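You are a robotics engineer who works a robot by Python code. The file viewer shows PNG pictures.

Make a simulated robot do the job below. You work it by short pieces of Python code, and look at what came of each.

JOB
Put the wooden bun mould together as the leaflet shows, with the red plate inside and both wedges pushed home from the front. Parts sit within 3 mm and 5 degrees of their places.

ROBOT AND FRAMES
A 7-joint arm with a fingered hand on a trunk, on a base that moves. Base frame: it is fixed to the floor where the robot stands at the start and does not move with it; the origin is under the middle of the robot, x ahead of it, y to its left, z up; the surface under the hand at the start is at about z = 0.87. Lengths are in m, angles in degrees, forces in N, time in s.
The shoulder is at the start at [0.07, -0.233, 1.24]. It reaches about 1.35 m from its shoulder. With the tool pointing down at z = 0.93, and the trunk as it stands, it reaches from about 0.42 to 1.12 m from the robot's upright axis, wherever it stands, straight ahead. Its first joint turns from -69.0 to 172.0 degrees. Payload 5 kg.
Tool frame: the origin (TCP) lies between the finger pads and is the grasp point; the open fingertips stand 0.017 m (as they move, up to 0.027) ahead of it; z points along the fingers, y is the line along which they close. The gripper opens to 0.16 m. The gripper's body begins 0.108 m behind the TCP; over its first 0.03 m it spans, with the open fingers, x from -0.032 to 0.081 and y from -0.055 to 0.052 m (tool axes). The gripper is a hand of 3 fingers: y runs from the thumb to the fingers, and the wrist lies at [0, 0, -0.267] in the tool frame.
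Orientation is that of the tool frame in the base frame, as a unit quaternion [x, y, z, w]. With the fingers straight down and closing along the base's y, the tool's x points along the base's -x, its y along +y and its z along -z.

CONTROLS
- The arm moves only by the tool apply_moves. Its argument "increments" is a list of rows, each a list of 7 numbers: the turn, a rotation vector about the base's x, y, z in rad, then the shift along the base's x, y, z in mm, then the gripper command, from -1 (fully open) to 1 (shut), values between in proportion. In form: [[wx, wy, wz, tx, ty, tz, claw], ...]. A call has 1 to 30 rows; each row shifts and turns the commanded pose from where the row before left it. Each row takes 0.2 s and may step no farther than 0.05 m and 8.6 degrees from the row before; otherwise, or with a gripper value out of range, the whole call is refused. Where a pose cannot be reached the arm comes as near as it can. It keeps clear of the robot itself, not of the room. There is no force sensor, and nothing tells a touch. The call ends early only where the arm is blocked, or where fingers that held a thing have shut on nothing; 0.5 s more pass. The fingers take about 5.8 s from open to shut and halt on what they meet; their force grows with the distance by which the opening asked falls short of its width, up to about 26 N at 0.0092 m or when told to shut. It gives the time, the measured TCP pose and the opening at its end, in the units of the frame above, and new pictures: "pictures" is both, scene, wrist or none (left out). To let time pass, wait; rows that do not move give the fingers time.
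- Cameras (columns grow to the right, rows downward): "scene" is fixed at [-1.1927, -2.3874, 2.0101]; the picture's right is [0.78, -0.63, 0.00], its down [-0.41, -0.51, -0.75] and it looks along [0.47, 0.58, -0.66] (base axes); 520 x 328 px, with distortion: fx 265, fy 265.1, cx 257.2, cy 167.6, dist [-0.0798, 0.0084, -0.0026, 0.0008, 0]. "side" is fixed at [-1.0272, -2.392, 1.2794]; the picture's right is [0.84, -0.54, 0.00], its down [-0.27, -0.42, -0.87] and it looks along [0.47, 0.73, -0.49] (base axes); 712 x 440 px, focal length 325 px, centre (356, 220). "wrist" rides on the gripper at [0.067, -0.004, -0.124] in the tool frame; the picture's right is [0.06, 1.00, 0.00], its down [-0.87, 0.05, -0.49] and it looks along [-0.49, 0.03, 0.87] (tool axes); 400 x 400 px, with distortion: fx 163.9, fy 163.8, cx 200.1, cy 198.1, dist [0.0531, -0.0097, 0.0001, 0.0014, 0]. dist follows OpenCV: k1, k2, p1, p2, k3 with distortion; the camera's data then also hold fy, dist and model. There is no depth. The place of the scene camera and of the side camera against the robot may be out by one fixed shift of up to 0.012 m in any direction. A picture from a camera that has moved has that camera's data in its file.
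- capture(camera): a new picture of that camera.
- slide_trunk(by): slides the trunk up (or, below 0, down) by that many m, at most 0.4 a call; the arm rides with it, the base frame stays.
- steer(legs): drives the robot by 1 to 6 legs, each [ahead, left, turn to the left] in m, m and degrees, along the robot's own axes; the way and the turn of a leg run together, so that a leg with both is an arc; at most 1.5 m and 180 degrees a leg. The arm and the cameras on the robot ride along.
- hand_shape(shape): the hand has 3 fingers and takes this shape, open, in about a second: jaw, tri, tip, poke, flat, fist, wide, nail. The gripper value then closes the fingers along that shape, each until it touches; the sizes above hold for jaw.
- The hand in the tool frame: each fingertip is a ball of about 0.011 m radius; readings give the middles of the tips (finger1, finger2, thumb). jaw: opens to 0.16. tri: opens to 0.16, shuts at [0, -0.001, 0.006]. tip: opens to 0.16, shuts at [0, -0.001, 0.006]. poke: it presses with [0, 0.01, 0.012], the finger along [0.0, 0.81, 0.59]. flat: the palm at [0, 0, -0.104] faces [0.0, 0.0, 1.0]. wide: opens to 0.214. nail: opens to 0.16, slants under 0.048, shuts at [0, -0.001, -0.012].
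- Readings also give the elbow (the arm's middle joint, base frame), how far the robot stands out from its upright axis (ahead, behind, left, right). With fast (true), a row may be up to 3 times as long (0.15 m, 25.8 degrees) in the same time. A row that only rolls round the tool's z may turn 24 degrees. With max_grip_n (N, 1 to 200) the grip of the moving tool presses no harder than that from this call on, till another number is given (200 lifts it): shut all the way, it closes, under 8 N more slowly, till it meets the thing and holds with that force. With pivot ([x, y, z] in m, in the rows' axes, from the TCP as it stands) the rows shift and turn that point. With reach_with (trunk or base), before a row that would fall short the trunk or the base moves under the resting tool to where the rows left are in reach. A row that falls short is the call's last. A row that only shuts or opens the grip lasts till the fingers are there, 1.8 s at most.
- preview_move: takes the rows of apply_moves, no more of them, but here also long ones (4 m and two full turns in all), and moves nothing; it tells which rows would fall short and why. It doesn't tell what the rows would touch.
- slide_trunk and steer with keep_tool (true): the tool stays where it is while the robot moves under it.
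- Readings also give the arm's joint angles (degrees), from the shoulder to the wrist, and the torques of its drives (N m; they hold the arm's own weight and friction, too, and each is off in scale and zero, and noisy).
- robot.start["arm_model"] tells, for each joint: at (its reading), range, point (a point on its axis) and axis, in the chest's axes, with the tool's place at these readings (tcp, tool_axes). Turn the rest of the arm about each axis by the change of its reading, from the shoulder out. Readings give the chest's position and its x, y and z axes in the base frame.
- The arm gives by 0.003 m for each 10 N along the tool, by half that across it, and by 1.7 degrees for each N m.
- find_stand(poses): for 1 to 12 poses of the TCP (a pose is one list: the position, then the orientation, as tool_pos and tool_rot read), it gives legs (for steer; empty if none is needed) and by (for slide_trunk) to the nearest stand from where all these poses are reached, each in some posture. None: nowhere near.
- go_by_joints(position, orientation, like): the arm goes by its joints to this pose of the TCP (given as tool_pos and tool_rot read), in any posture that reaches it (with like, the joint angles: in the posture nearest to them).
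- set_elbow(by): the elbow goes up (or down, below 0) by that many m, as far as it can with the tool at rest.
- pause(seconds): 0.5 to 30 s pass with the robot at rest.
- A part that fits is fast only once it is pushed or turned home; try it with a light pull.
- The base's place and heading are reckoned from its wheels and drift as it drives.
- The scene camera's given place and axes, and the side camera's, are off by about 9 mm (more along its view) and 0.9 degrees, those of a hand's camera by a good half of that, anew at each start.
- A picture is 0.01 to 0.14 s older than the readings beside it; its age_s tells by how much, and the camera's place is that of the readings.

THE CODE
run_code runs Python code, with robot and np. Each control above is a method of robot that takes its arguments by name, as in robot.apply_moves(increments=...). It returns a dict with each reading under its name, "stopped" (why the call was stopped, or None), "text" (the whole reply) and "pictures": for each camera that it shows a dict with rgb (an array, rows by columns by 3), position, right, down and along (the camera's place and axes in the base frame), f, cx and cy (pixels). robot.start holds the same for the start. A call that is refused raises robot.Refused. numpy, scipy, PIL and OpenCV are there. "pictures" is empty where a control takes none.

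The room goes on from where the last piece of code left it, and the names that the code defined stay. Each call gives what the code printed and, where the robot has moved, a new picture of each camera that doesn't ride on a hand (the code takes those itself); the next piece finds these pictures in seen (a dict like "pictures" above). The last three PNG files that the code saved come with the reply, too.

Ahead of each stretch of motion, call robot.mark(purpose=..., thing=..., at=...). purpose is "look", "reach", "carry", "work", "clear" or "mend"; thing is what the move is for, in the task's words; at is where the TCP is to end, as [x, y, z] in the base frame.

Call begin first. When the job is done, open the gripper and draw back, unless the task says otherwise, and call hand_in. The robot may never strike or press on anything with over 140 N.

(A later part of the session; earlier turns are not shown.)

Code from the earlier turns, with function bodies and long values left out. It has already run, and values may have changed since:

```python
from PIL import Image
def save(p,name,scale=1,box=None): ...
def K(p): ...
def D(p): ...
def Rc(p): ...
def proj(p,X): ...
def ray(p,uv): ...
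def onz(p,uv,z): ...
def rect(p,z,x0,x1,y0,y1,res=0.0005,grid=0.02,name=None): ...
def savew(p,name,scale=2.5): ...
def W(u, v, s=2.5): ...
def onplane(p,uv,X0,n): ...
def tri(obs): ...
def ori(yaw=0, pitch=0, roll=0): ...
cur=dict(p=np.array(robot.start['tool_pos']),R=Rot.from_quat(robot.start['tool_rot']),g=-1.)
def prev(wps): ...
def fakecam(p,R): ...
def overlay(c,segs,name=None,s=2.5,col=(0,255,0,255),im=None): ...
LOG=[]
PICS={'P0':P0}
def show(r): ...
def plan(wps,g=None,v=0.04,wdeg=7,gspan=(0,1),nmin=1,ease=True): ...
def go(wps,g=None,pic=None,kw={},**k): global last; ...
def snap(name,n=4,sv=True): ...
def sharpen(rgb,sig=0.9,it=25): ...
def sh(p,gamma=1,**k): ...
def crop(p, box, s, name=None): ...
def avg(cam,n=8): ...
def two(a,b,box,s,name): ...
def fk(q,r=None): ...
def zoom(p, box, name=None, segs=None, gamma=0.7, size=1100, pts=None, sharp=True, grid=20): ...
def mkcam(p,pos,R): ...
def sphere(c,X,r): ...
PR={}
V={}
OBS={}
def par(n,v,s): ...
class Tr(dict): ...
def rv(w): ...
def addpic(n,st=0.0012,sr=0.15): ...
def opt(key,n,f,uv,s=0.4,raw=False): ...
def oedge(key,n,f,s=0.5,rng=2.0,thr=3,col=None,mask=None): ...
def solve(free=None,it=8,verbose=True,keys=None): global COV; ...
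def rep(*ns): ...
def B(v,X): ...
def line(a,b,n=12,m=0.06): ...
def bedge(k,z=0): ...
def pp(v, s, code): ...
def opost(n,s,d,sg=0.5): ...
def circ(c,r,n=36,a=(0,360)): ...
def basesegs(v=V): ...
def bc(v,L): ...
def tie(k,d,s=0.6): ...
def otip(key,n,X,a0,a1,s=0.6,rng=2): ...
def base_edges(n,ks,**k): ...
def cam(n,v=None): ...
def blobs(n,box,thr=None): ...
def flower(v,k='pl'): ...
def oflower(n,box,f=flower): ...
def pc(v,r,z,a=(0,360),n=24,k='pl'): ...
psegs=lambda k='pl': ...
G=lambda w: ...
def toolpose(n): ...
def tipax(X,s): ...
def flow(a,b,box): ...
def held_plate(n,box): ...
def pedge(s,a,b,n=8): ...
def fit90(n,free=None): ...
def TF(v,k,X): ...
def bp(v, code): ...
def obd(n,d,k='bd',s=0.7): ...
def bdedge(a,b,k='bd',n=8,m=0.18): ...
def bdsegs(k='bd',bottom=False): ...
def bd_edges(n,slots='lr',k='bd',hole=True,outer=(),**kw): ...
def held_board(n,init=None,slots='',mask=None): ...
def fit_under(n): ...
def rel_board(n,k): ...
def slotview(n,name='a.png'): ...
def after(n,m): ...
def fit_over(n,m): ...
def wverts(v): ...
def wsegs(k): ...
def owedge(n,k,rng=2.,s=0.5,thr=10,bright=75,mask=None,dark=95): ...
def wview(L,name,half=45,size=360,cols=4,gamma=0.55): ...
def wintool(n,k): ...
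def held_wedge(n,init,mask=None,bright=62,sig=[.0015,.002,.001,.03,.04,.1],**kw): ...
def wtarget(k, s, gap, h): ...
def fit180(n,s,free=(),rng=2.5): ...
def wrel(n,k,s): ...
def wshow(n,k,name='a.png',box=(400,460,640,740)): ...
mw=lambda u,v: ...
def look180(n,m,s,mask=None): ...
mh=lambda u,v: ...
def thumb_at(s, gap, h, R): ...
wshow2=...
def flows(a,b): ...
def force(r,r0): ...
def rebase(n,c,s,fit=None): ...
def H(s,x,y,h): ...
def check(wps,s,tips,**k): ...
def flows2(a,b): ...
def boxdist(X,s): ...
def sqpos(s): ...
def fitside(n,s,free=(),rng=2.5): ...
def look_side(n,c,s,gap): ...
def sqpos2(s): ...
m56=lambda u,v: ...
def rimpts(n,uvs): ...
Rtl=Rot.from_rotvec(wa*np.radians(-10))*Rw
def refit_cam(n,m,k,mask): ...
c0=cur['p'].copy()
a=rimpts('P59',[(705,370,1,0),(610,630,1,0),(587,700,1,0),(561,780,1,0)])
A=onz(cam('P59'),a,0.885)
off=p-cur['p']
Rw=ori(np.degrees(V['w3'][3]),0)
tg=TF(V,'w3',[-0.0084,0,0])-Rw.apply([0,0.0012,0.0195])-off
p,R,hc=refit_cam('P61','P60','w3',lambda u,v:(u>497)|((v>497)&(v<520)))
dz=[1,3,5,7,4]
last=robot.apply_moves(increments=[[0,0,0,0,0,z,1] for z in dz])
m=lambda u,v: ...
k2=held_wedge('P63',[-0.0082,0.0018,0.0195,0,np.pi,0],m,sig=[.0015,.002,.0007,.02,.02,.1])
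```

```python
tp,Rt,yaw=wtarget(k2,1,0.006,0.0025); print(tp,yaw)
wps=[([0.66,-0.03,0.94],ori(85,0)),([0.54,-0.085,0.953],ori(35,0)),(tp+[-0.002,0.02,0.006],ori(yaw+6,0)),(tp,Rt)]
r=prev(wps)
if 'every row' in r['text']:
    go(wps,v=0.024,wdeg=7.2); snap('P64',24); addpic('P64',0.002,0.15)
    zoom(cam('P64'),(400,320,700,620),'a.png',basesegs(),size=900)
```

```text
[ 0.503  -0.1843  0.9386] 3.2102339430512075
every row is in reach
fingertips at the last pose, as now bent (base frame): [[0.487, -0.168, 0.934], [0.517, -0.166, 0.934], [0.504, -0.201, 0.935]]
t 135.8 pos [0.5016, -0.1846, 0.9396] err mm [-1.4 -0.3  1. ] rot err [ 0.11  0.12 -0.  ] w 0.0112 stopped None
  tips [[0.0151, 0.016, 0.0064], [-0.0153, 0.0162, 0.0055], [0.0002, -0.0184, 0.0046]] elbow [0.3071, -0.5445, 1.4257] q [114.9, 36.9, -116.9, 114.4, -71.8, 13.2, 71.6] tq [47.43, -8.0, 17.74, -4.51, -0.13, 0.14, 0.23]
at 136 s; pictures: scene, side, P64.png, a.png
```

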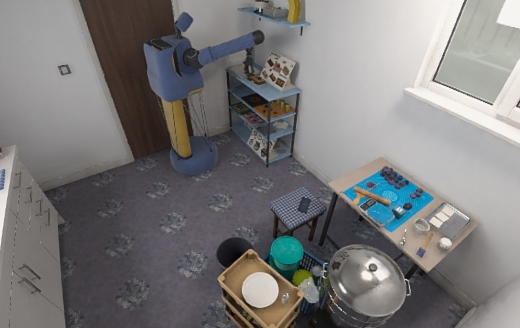

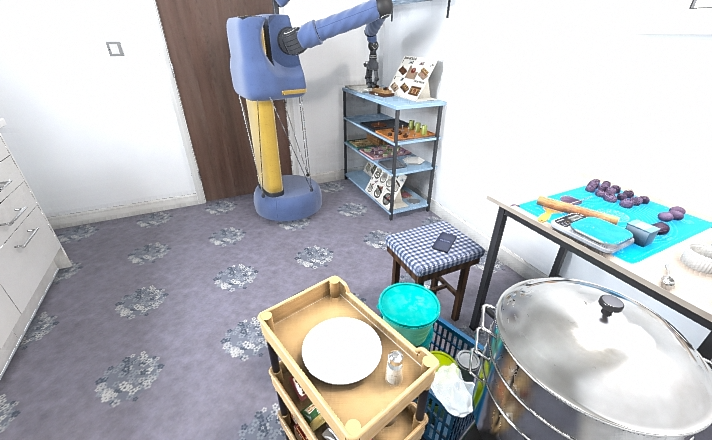

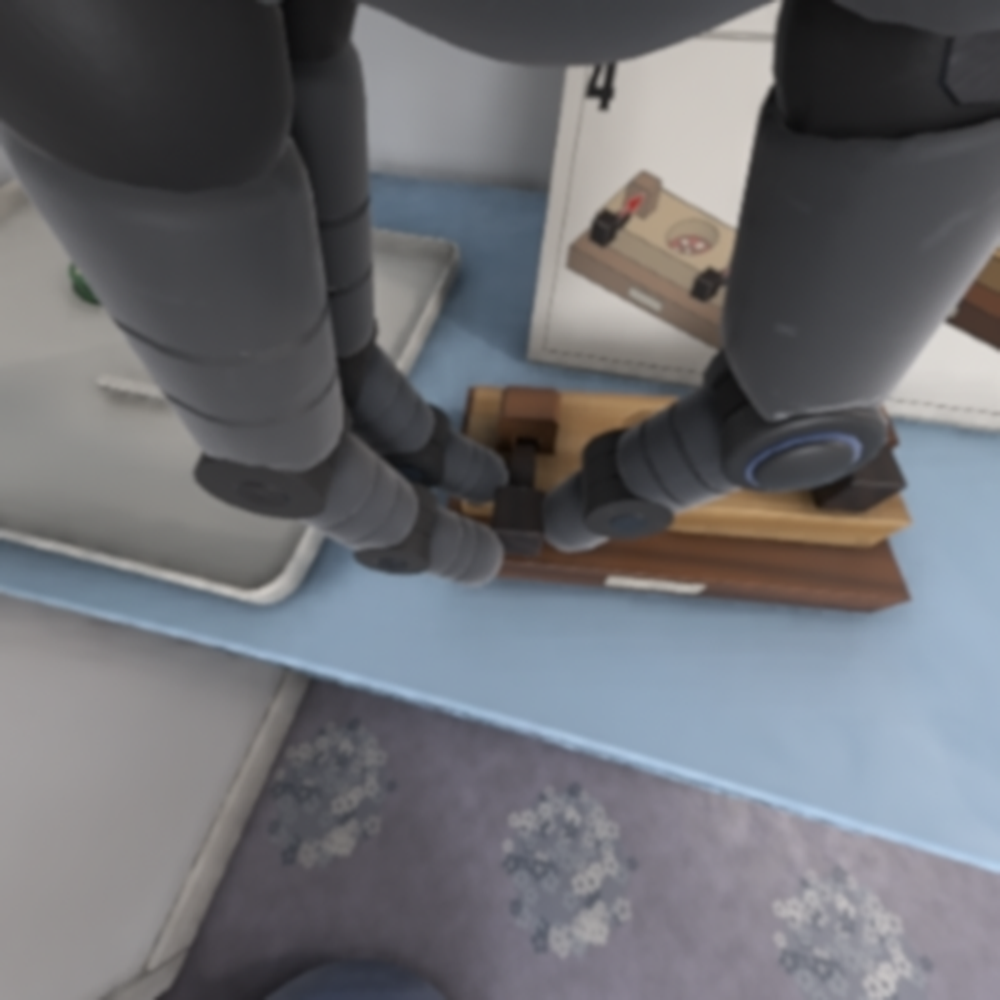

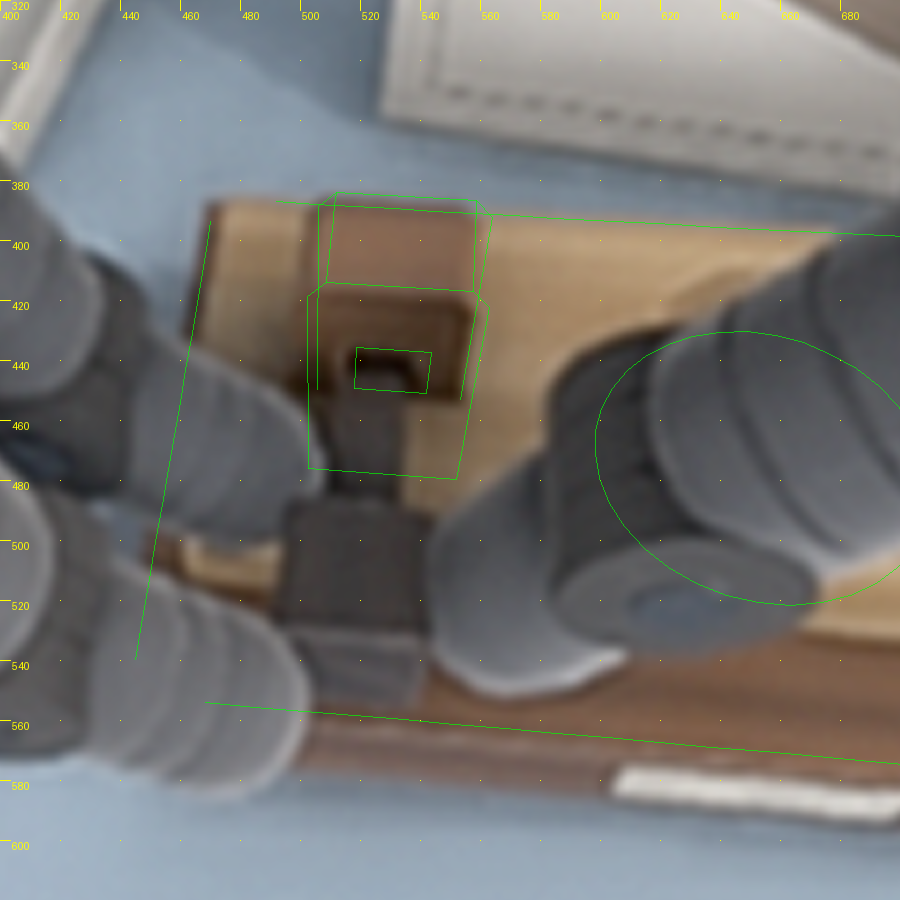

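```python
OBS.clear()
opost('P64',1,dict(KLt=(508,386.5),KRt=(555,389.5),FLt=(505,416.5),FRt=(553,420.5),hLt=(514.5,437.5),hRt=(540,439.5)))
opt('P64c','P64',lambda v:bc(v,[(1,1,0),(-1,-1,0),(-1,-1,1)]),[(468,386),(912,599),(868,612)],0.8)
obd('P64',dict(oFR=(912,521)),'bd2')
def fit0(n,s=1,free=(),rng=2.5):
    for i in range(2):
        oedge(n+'bf',n,bedge('F',1),col=[1,0,-1],thr=5,rng=rng,mask=lambda u,v:((u>510)&(v>556))|(u>690))
        oedge(n+'bL',n,lambda v:B(v,line([0,v['bdim'][1],0],[v['bdim'][0],v['bdim'][1],0],14)),col=[1,0,-1],thr=5,rng=rng,mask=lambda u,v:v<420)
        oedge(n+'dK',n,bdedge('oKL','oKR','bd2',40,0.02),col=[1,0,-1],thr=8,rng=rng,mask=lambda u,v:(u<660))
        oedge(n+'pF',n,pedge(1,'FLt','FRt'),rng=rng,thr=3); oedge(n+'pR',n,pedge(1,'FRc','KRc'),rng=rng,thr=3); oedge(n+'pL',n,pedge(1,'FLc','KLc'),rng=rng,thr=3)
        solve(['c'+n]+list(free),verbose=i==1)
PR['base']=(V['base'].copy(),np.array([.005,.005,1e-5,.05])); solve(['cP64'])
print(V['cP64']*1000); rebase('P64',np.zeros(6),1,lambda n,s,free,rng=2.5:(solve(['c'+n]+free,verbose=False),fit0(n,s,free,2)))
m0=lambda u,v:((u>520)&(v<492)&(v>457))|((u<497)&(v>503)&(v<514))
k3=held_wedge('P64',V[k2],m0,bright=40,sig=[.0005,.001,.0003,.01,.005,.03],thr=6)
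t,h,e=wrel('P64',k3,1); wrel('P64',k2,1)
a=wshow('P64',k3,None,(450,370,600,570)); b=zoom(cam('P64'),(450,370,600,570),size=900,gamma=0.5); Image.fromarray(np.hstack([a,b])).resize((1500,1000)).save('a.png')
zoom(cam('P64'),(660,400,940,630),'b.png',basesegs()[:4]+bdsegs('bd2')[:2],size=1120,gamma=0.55)
```

```text
{'P64bd2': 1.0}
[ 1.6007 -1.5331 -0.3834  0.6656 -0.5134 -0.4478]
{'P64bd2': 1.2, 'bdtie': 0.9, 'P64pR': 2.0}
{'P64bd2': 1.2, 'bdtie': 0.9, 'P64pR': 2.0}
base [ 552.7 -240.8  894.5   22.4] +- [0.4 0.3 0.  2.2]
bd2 [ 553.1 -240.6  916.9   22. ] +- [0.5 0.4 0.  3.2]
hwP64 origin [-7.4721 -0.1543 18.7716] tip [-36.0568  -1.1001  18.5992] ypr [-178.1047    0.3453  177.7123]
rel. hole mouth: tip [-4.0101  0.5009  5.1493] head front [-32.6106   0.4823   5.0096] ypr [ 0.0373 -0.2797 -2.0601] tool-cmd [0.3884 2.6169 2.0892]
rel. hole mouth: tip [-4.0763  0.7104  5.1374] head front [-32.6768   0.6846   4.997 ] ypr [ 0.0516 -0.2813 -2.3571] tool-cmd [0.3884 2.6169 2.0892]
at 136 s; pictures: a.png, b.png
```

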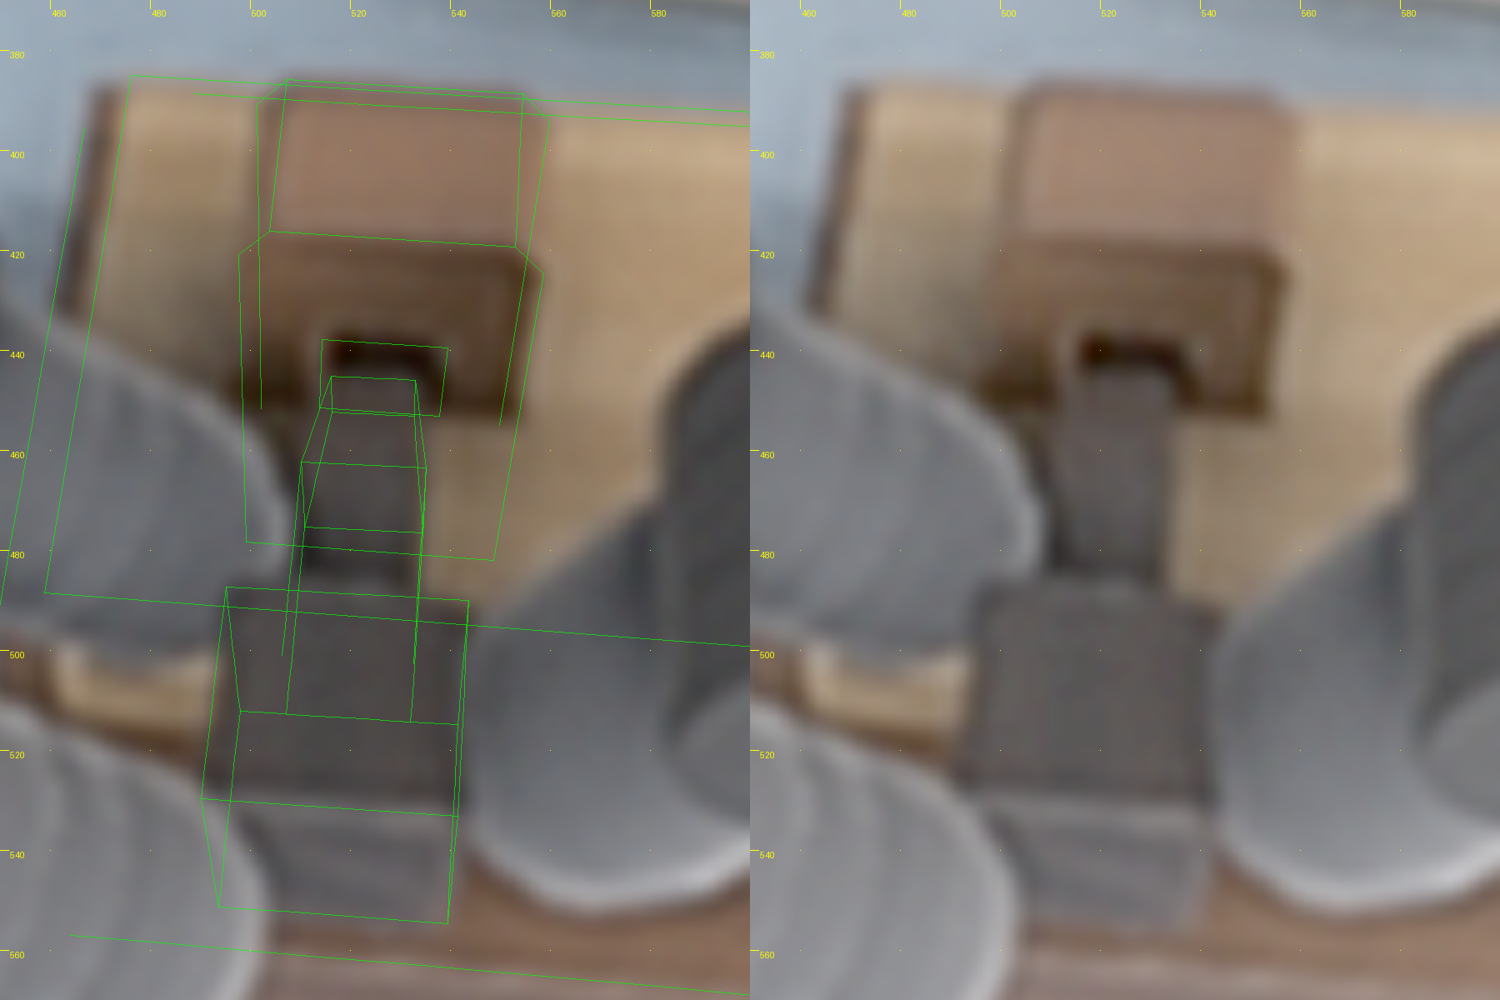

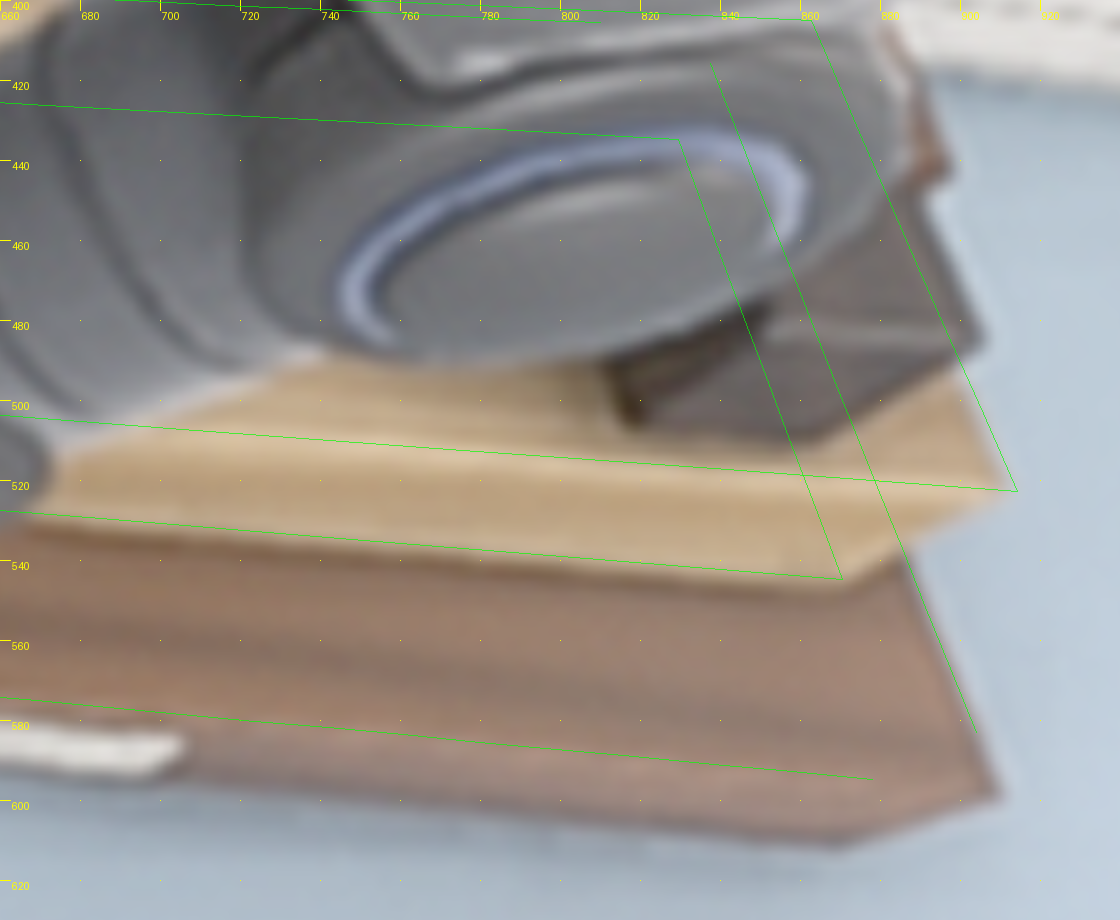

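```python
ax=np.array([np.cos(V['base'][3]),np.sin(V['base'][3]),0]); byaw=np.degrees(V['base'][3])
d=ax*0.0065+np.array([0,-0.0004,-0.0039])
go([(cur['p']+d*[0.25,1,0.9],Rt),(cur['p']+d,Rt)],v=0.002)
def look0(n,m,held=True):
    snap(n,16,False); addpic(n,0.001,0.1); PR['c'+n]=(V['c'+m].copy(),np.array([.001,.001,.0006,.0015,.0015,.0015])); V['c'+n]=V['c'+m].copy()
    fit0(n)
    if held:
        k=held_wedge(n,V['hw'+m],m0,bright=40,sig=[.0005,.001,.0002,.01,.005,.03],thr=6); o=wrel(n,k,1)
        a=wshow(n,k,None,(450,380,600,580)); b=zoom(cam(n),(450,380,600,580),size=900,gamma=0.5); Image.fromarray(np.hstack([a,b])).resize((1350,900)).save('a.png'); return o
t,h,e=look0('P65','P64'); th=np.array([0,0,0.01]); print('force',force(last,LOG[-2][1]))
```

```text
t 137.4 pos [0.5099, -0.1844, 0.9372] err mm [0.4 0.2 2.5] rot err [-0.    0.11  0.11] w 0.0113 stopped None
  tips [[0.0151, 0.017, 0.0054], [-0.0153, 0.0162, 0.0055], [0.0002, -0.0174, 0.0051]] elbow [0.3062, -0.5412, 1.4232] q [114.5, 36.7, -117.0, 113.4, -71.7, 13.0, 70.9] tq [46.87, -7.77, 17.17, -5.52, -0.04, 0.17, 0.19]
{'P65bL': 1.2, 'P65pR': 1.1}
hwP65 origin [-7.5107 -0.0976 18.7565] tip [-36.0929  -1.1186  18.5898] ypr [-177.9542    0.3339  177.3051]
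rel. hole mouth: tip [2.8996 0.1871 1.6411] head front [-25.7006   0.2732   1.4595] ypr [-0.1726 -0.3639 -2.5905] tool-cmd [0.735  2.8059 2.4117]
force [ 0.1655  0.1722 -0.7412]
at 137 s; pictures: scene, side, a.png
```

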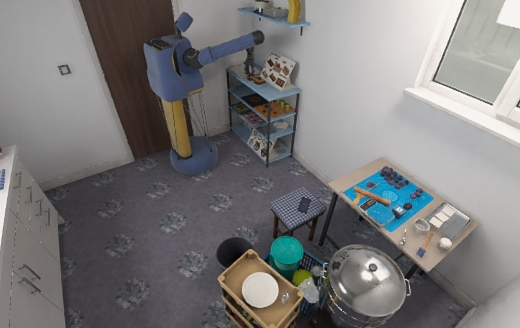

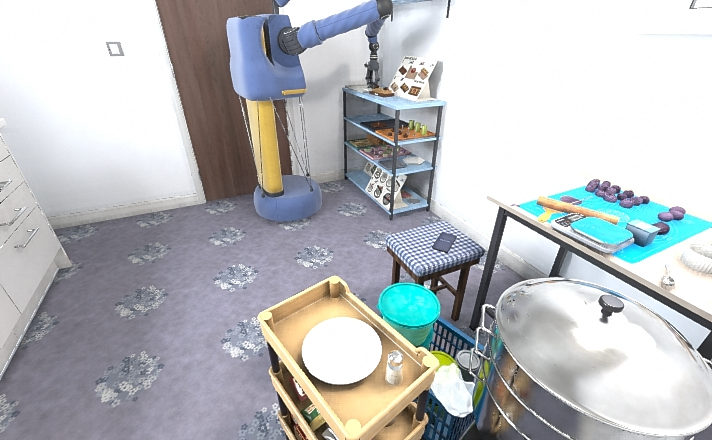

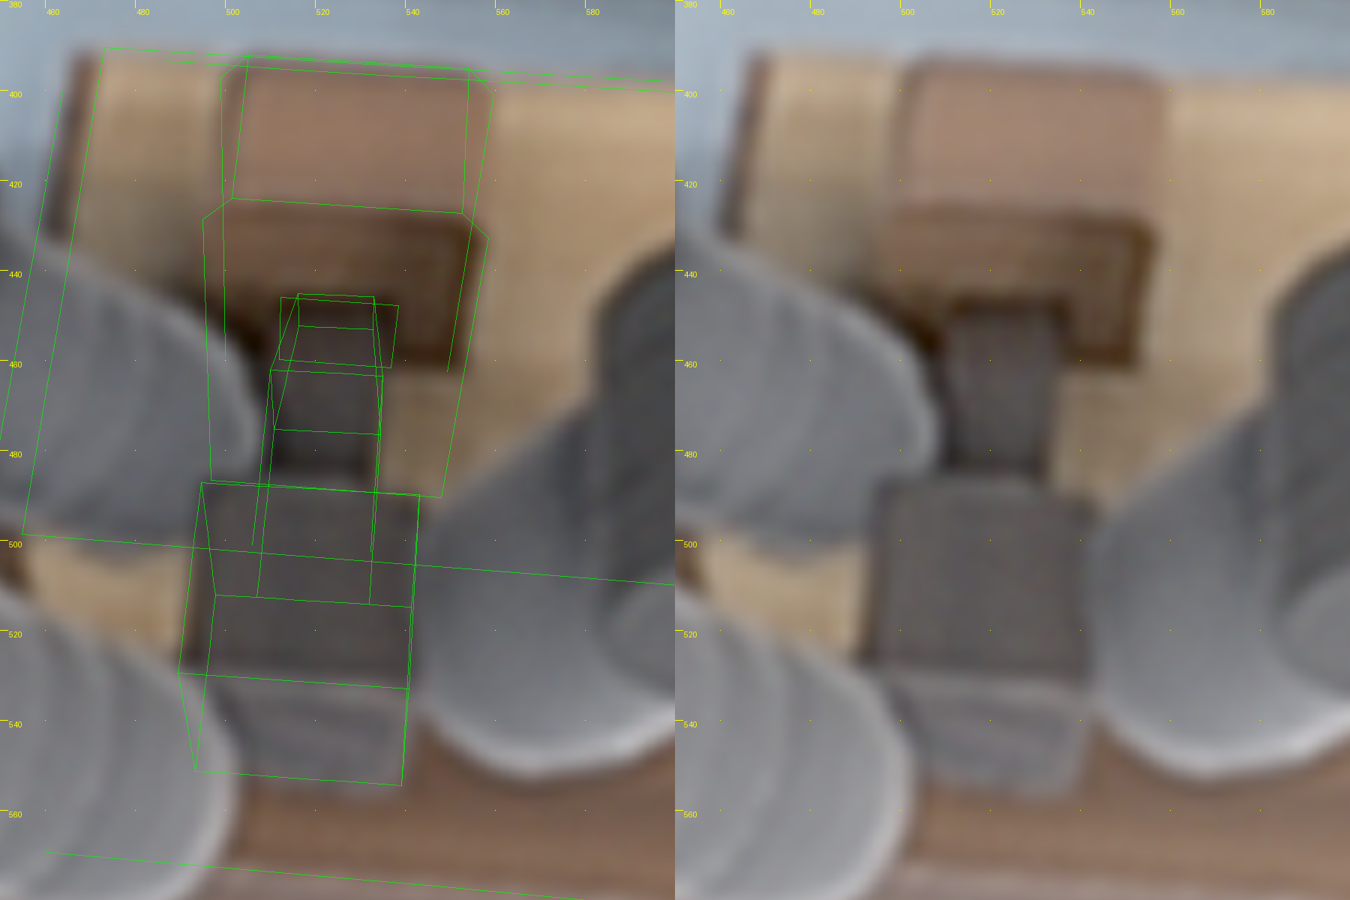

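```python
d=ax*0.008+np.array([0,-0.0001,-0.0008]); free0=LOG[-2][1]
robot.mark(purpose='work',thing='second wedge',at=[float(x) for x in cur['p']+d])
go([(cur['p']+d*[0.35,0.5,0.9],Rt),(cur['p']+d,Rt)],v=0.002)
t,h,e=look0('P66','P65'); print('force',force(last,free0),flow('P65','P66',(498,478,545,545)))
```

```text
t 138.7 pos [0.5173, -0.1835, 0.9344] err mm [-0.2  1.   0.5] rot err [-0.    0.11  0.11] w 0.0114 stopped None
  tips [[0.0151, 0.017, 0.0054], [-0.0153, 0.0162, 0.0055], [0.0002, -0.0174, 0.0051]] elbow [0.3084, -0.5354, 1.4201] q [114.2, 36.3, -117.0, 112.2, -71.8, 13.3, 70.0] tq [47.04, -6.34, 17.11, -4.93, -0.04, -0.07, 0.23]
{'P66bL': 1.9, 'P66pR': 2.6, 'P66pL': 1.5}
hwP66 origin [-7.4016  0.0365 18.7673] tip [-35.9837  -0.9852  18.5943] ypr [-177.9528    0.3466  177.3487]
rel. hole mouth: tip [10.885  -0.3664  1.0464] head front [-17.7152  -0.3322   0.8565] ypr [-0.0685 -0.3804 -2.4799] tool-cmd [0.8504 2.1368 2.6185]
force [ 0.8493 -0.0879 -1.2777] (array([0.13, 0.63]), 0.924)
at 139 s; pictures: scene, side, a.png
```

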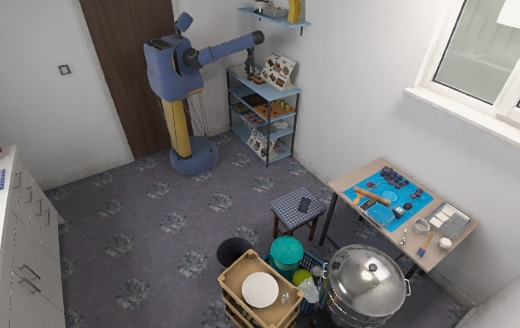

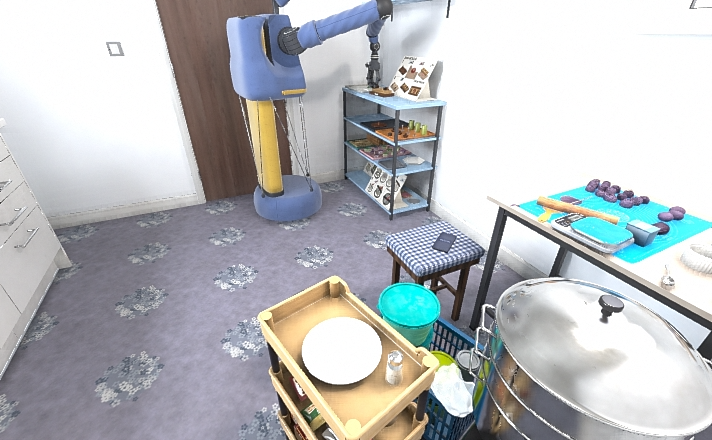

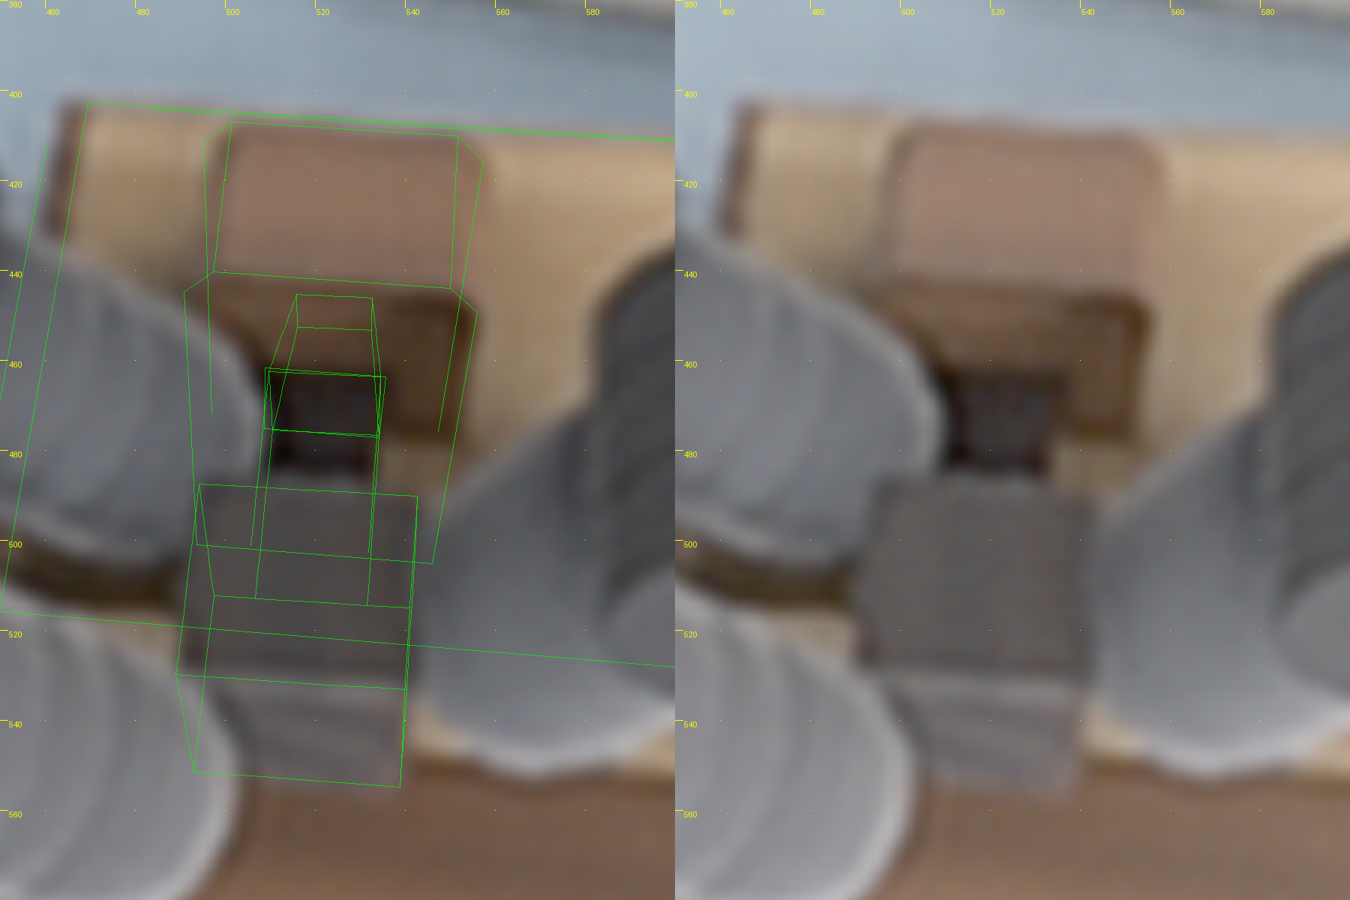

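```python
go([(cur['p'],Rt)],g=G(0.028)); snap('P67',8,False)
th=np.array([0,last['fingertips'][2][1],0.005]); off=np.array([0.0008,0.0025,0.0019])
t1=thumb_at(1,0.0177+0.0035,0.0123,Rt); c0=cur['p'].copy(); print(t1-c0)
if last['width']>0.025:
    go([([t1[0]+0.005,c0[1]+0.0015,c0[2]],Rt),([t1[0]-0.001,c0[1]+0.012,t1[2]+0.001],Rt),(t1,Rt)],v=0.007); free0=last
    snap('P68',12,False); addpic('P68'); V['cP68']=V['cP66'].copy()
    wshow2('P68',1,0.0177,box=(480,360,700,600))
    zoom(PICS['P67'],(440,390,610,580),'b.png',size=700,gamma=0.55)
```

```text
t 140.1 pos [0.517, -0.1835, 0.9339] err mm [-0.5  1.   0. ] rot err [-0.    0.11  0.11] w 0.0283 stopped None
  tips [[0.0158, 0.0241, 0.006], [-0.015, 0.0249, 0.0066], [-0.0006, -0.0265, 0.0047]] elbow [0.3084, -0.5354, 1.4201] q [114.2, 36.3, -117.0, 112.2, -71.8, 13.1, 70.1] tq [48.3, -7.36, 17.55, -4.69, -0.14, 0.24, 0.19]
[-0.0247  0.0263 -0.0016]
t 142.0 pos [0.4925, -0.1573, 0.9338] err mm [-0.2  1.   1.5] rot err [-0.    0.11  0.11] w 0.0286 stopped None
  tips [[0.0158, 0.0241, 0.006], [-0.015, 0.0249, 0.0066], [-0.0006, -0.0265, 0.0047]] elbow [0.3184, -0.5287, 1.4223] q [114.0, 34.9, -116.0, 115.4, -71.3, 12.5, 74.7] tq [46.8, -5.77, 17.64, -4.88, -0.07, 0.14, 0.18]
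at 142 s; pictures: scene, side, a.png, b.png
```

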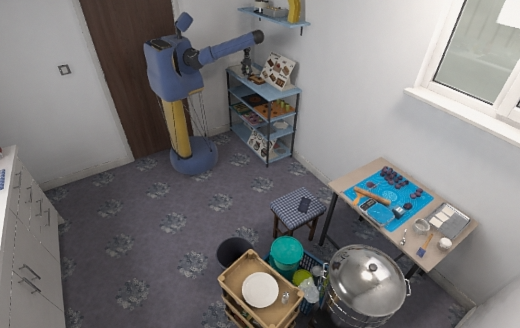

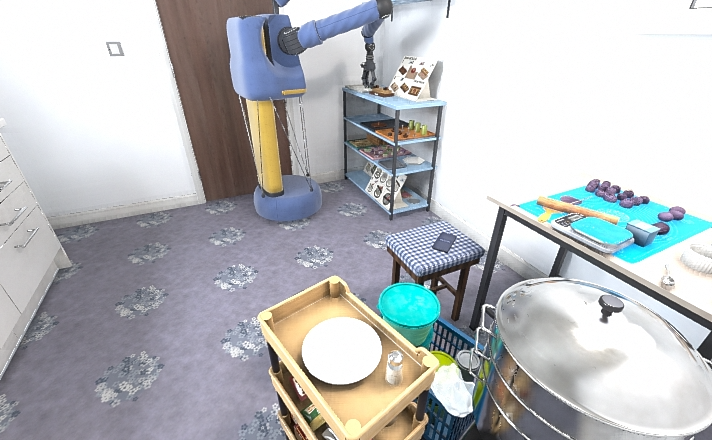

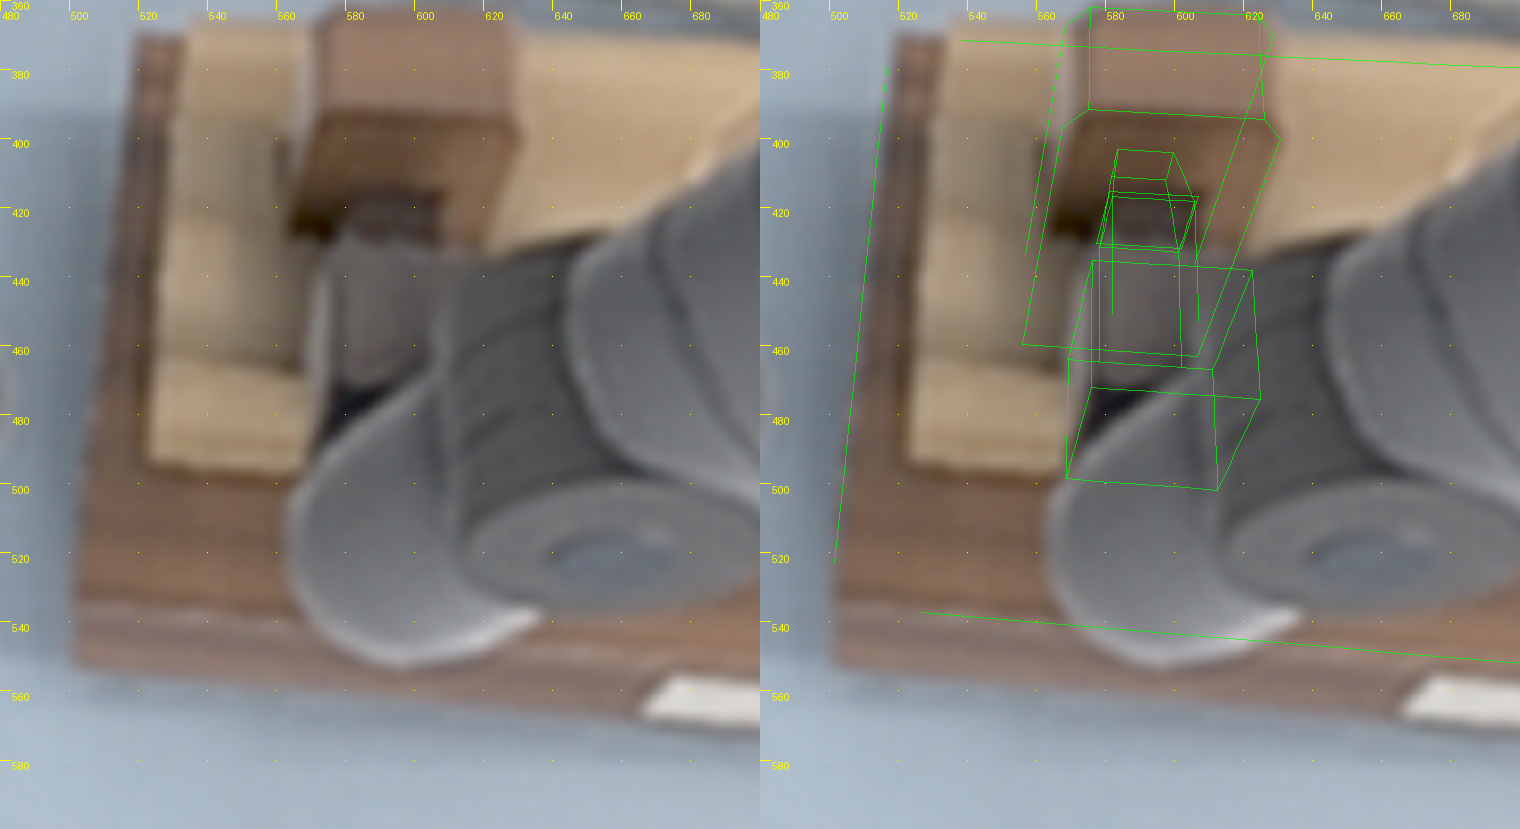

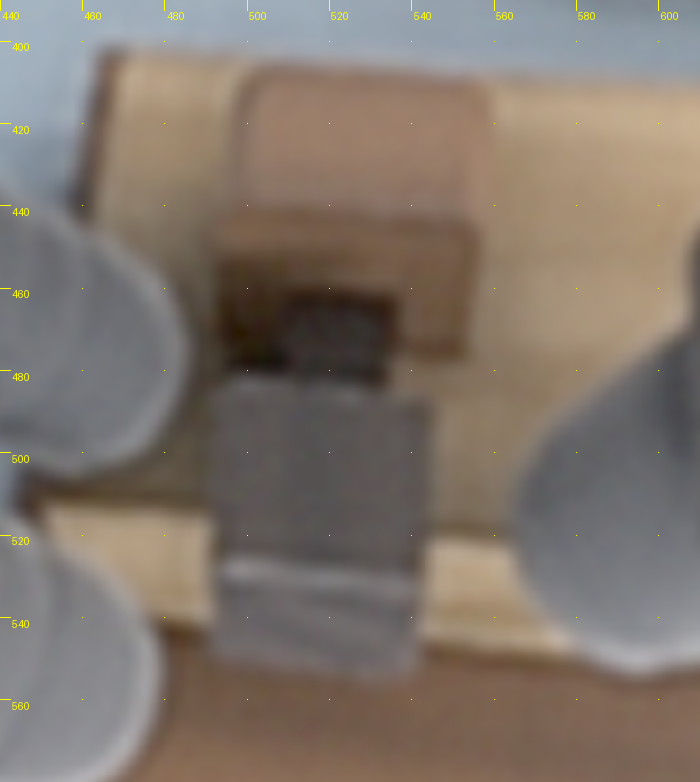

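```python
p,R=toolpose('P68'); q=((R.apply(th)+p-H(1,0,0,0))@rv([0,0,V['base'][3]]))*1000; print(q)
d=ax*(-29.2-q[0])/1000+np.array([0,-q[1]/1000*0.5,0.0002])
robot.mark(purpose='work',thing='second wedge',at=[float(x) for x in cur['p']+d])
go([(cur['p']+d,Rt)],v=0.003); print('force',force(last,free0))
snap('P69',12,False); addpic('P69'); V['cP69']=V['cP66'].copy(); wshow2('P69',1,0.0,box=(480,360,700,600))
```

```text
[-48.372    0.1673  12.8691]
t 144.0 pos [0.5118, -0.1579, 0.9335] err mm [-0.1  0.   1. ] rot err [-0.    0.11  0.11] w 0.0286 stopped None
  tips [[0.0158, 0.0241, 0.006], [-0.015, 0.0249, 0.0066], [-0.0006, -0.0265, 0.0047]] elbow [0.3231, -0.5225, 1.4194] q [113.6, 34.2, -116.0, 112.7, -71.4, 13.0, 72.9] tq [48.75, -6.56, 17.67, -5.13, -0.01, 0.06, 0.16]
force [0.3152 0.1798 1.273 ]
at 144 s; pictures: scene, side, a.png
```

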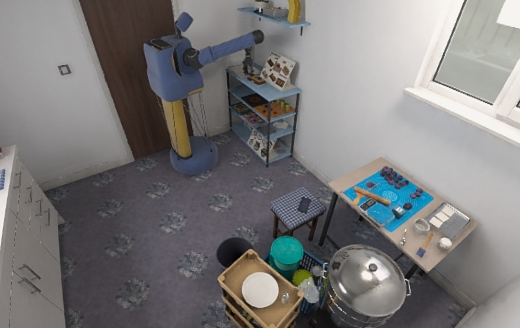

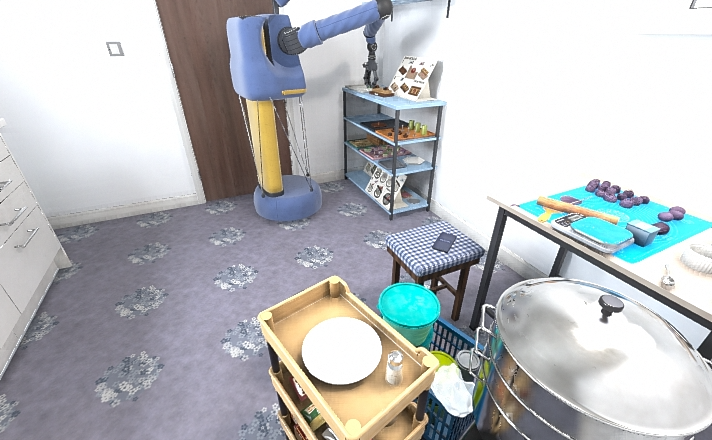

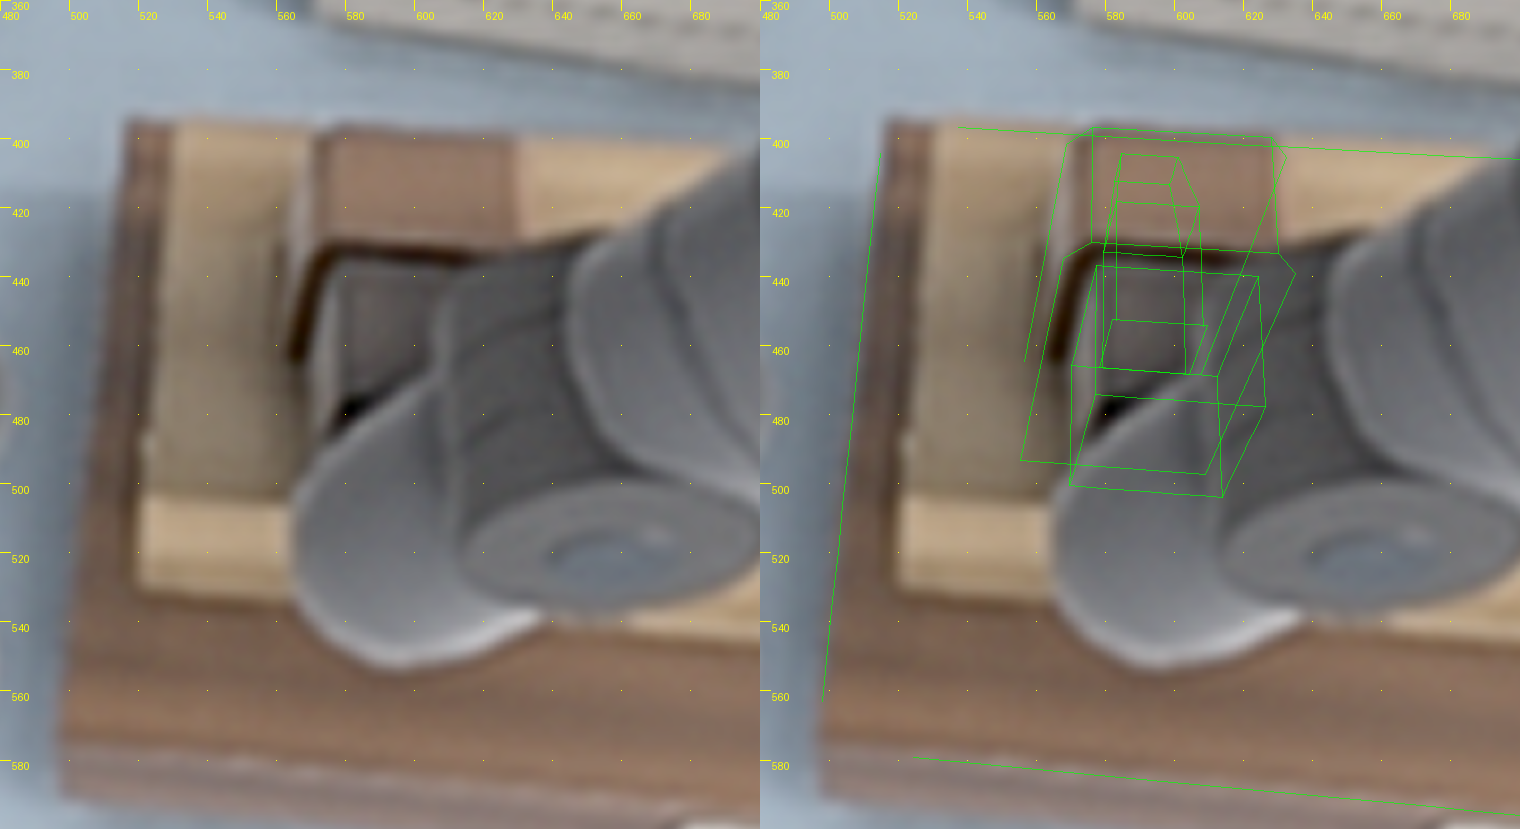

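```python
go([(cur['p']+ax*0.0015,Rt)],v=0.002); print('force',force(last,free0))
snap('P70',12,False); addpic('P70'); V['cP70']=V['cP66'].copy(); wshow2('P70',1,0.0,box=(480,360,700,600))
print('base',flow('P69','P70',(500,380,560,420)),'board',flow('P69','P70',(505,490,555,545)),'leaflet',flow('P69','P70',(560,330,640,385)),'tray',flow('P69','P70',(240,590,360,660)))
```

```text
t 144.4 pos [0.5122, -0.1584, 0.9346] err mm [-1.2 -0.5  2.1] rot err [-0.    0.11 -0.  ] w 0.0286 stopped None
  tips [[0.0158, 0.0241, 0.006], [-0.015, 0.0249, 0.0066], [-0.0006, -0.0265, 0.0047]] elbow [0.323, -0.5218, 1.4198] q [113.6, 34.2, -116.0, 112.4, -71.5, 13.1, 72.7] tq [49.05, -6.07, 18.16, -5.87, -0.02, -0.3, 0.21]
force [ 1.5048 -0.1422  1.8351]
base (array([-0.96,  2.48]), 0.998) board (array([-0.69,  2.8 ]), 0.996) leaflet (array([-0.9,  2. ]), 0.996) tray (array([-1.52,  3.64]), 0.984)
at 144 s; pictures: scene, side, a.png
```

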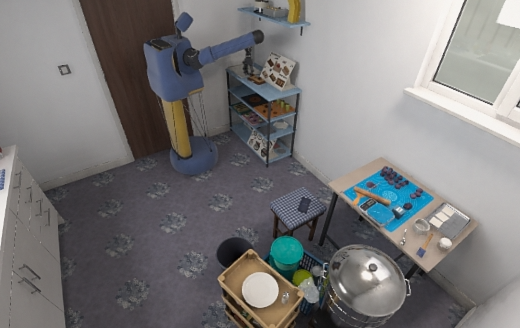

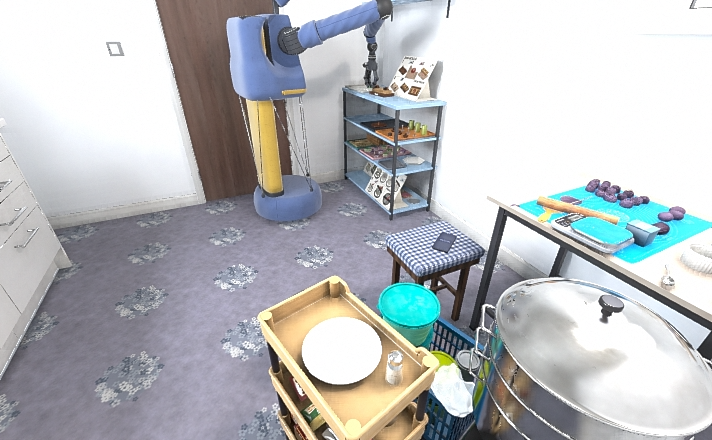

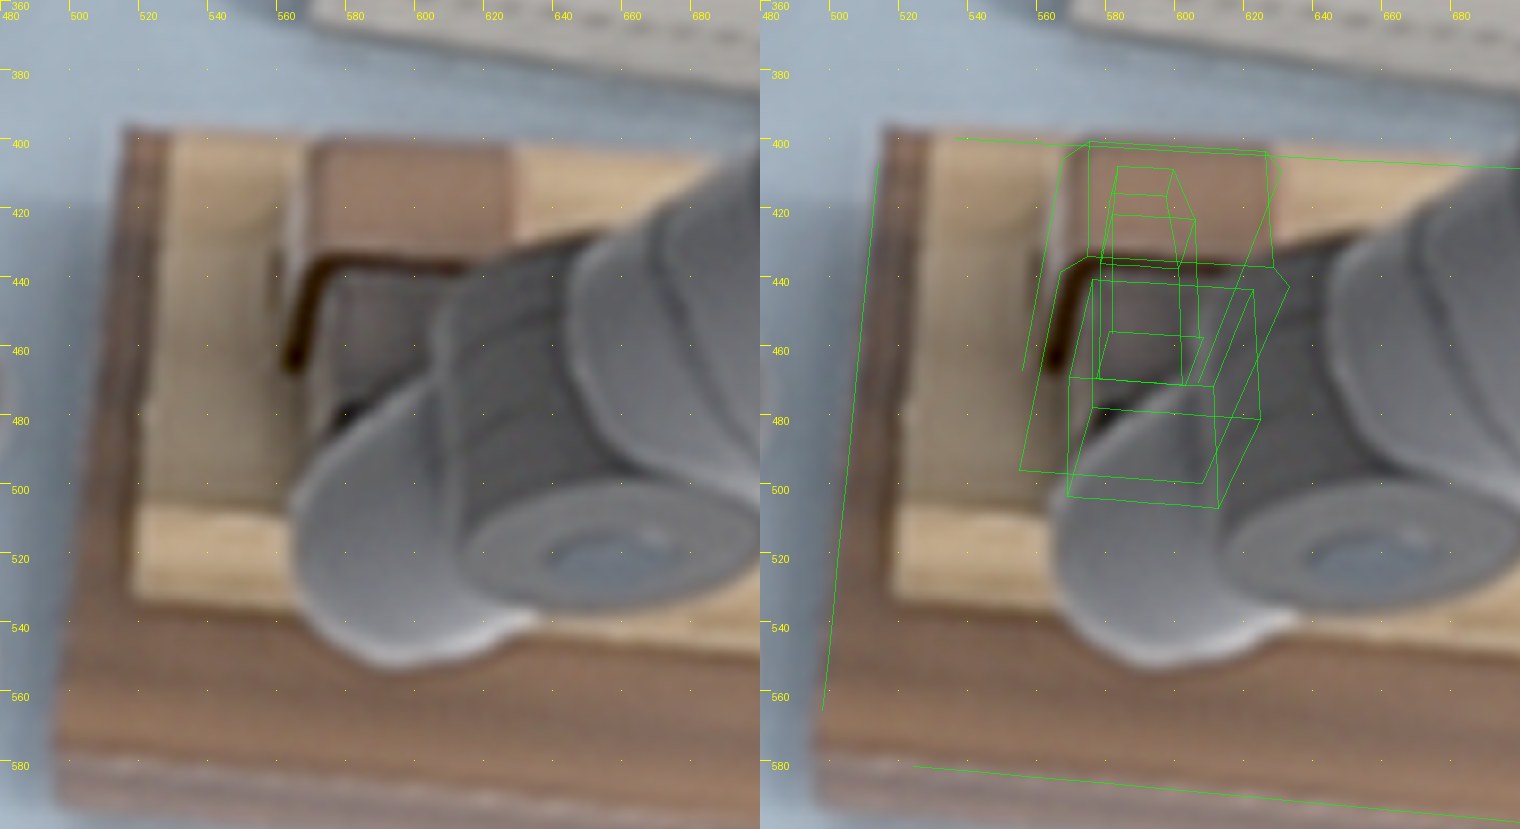

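```python
c0=cur['p'].copy(); Re=ori(1.3,0); te=np.array([0.552,-0.235,1.025])
wps=[(c0-ax*0.008+[0,0,0.001],Rt),(c0-ax*0.011+[0,0,0.03],Rt),([0.515,-0.18,0.995],Re),(te,Re)]
r=prev(wps)
if 'every row' in r['text']:
    robot.mark(purpose='clear',thing='bun mould',at=[float(x) for x in te])
    rows1,p1,R1,_=plan(wps[:1],v=0.004,ease=False); keep=dict(cur); cur.update(p=p1,R=R1)
    rows2,p2,R2,g2=plan(wps[1:],g=-1.,v=0.008,gspan=(0.15,1))
    last=robot.apply_moves(increments=rows1+rows2,max_grip_n=200); cur.update(p=p2,R=R2,g=g2); show(last)
    snap('P71',32); addpic('P71',0.003,0.2)
    zoom(cam('P71'),(300,520,740,800),'a.png',size=1540,gamma=0.6)
```

```text
every row is in reach
fingertips at the last pose, as now bent (base frame): [[0.536, -0.211, 1.02], [0.566, -0.21, 1.02], [0.552, -0.261, 1.021]]
t 149.8 pos [0.5521, -0.2339, 1.0259] err mm [0.1 1.1 0.9] rot err [ 0.   -0.11 -0.38] w 0.1598 stopped None
  tips [[0.016, 0.0912, 0.0059], [-0.0146, 0.0913, 0.0068], [0.0001, -0.0908, 0.0047]] elbow [0.2698, -0.5537, 1.48] q [123.2, 37.8, -120.5, 107.0, -74.0, 21.6, 64.3] tq [46.81, -10.85, 17.66, -7.8, -0.06, 0.17, 0.14]
at 150 s; pictures: scene, side, P71.png, a.png
```

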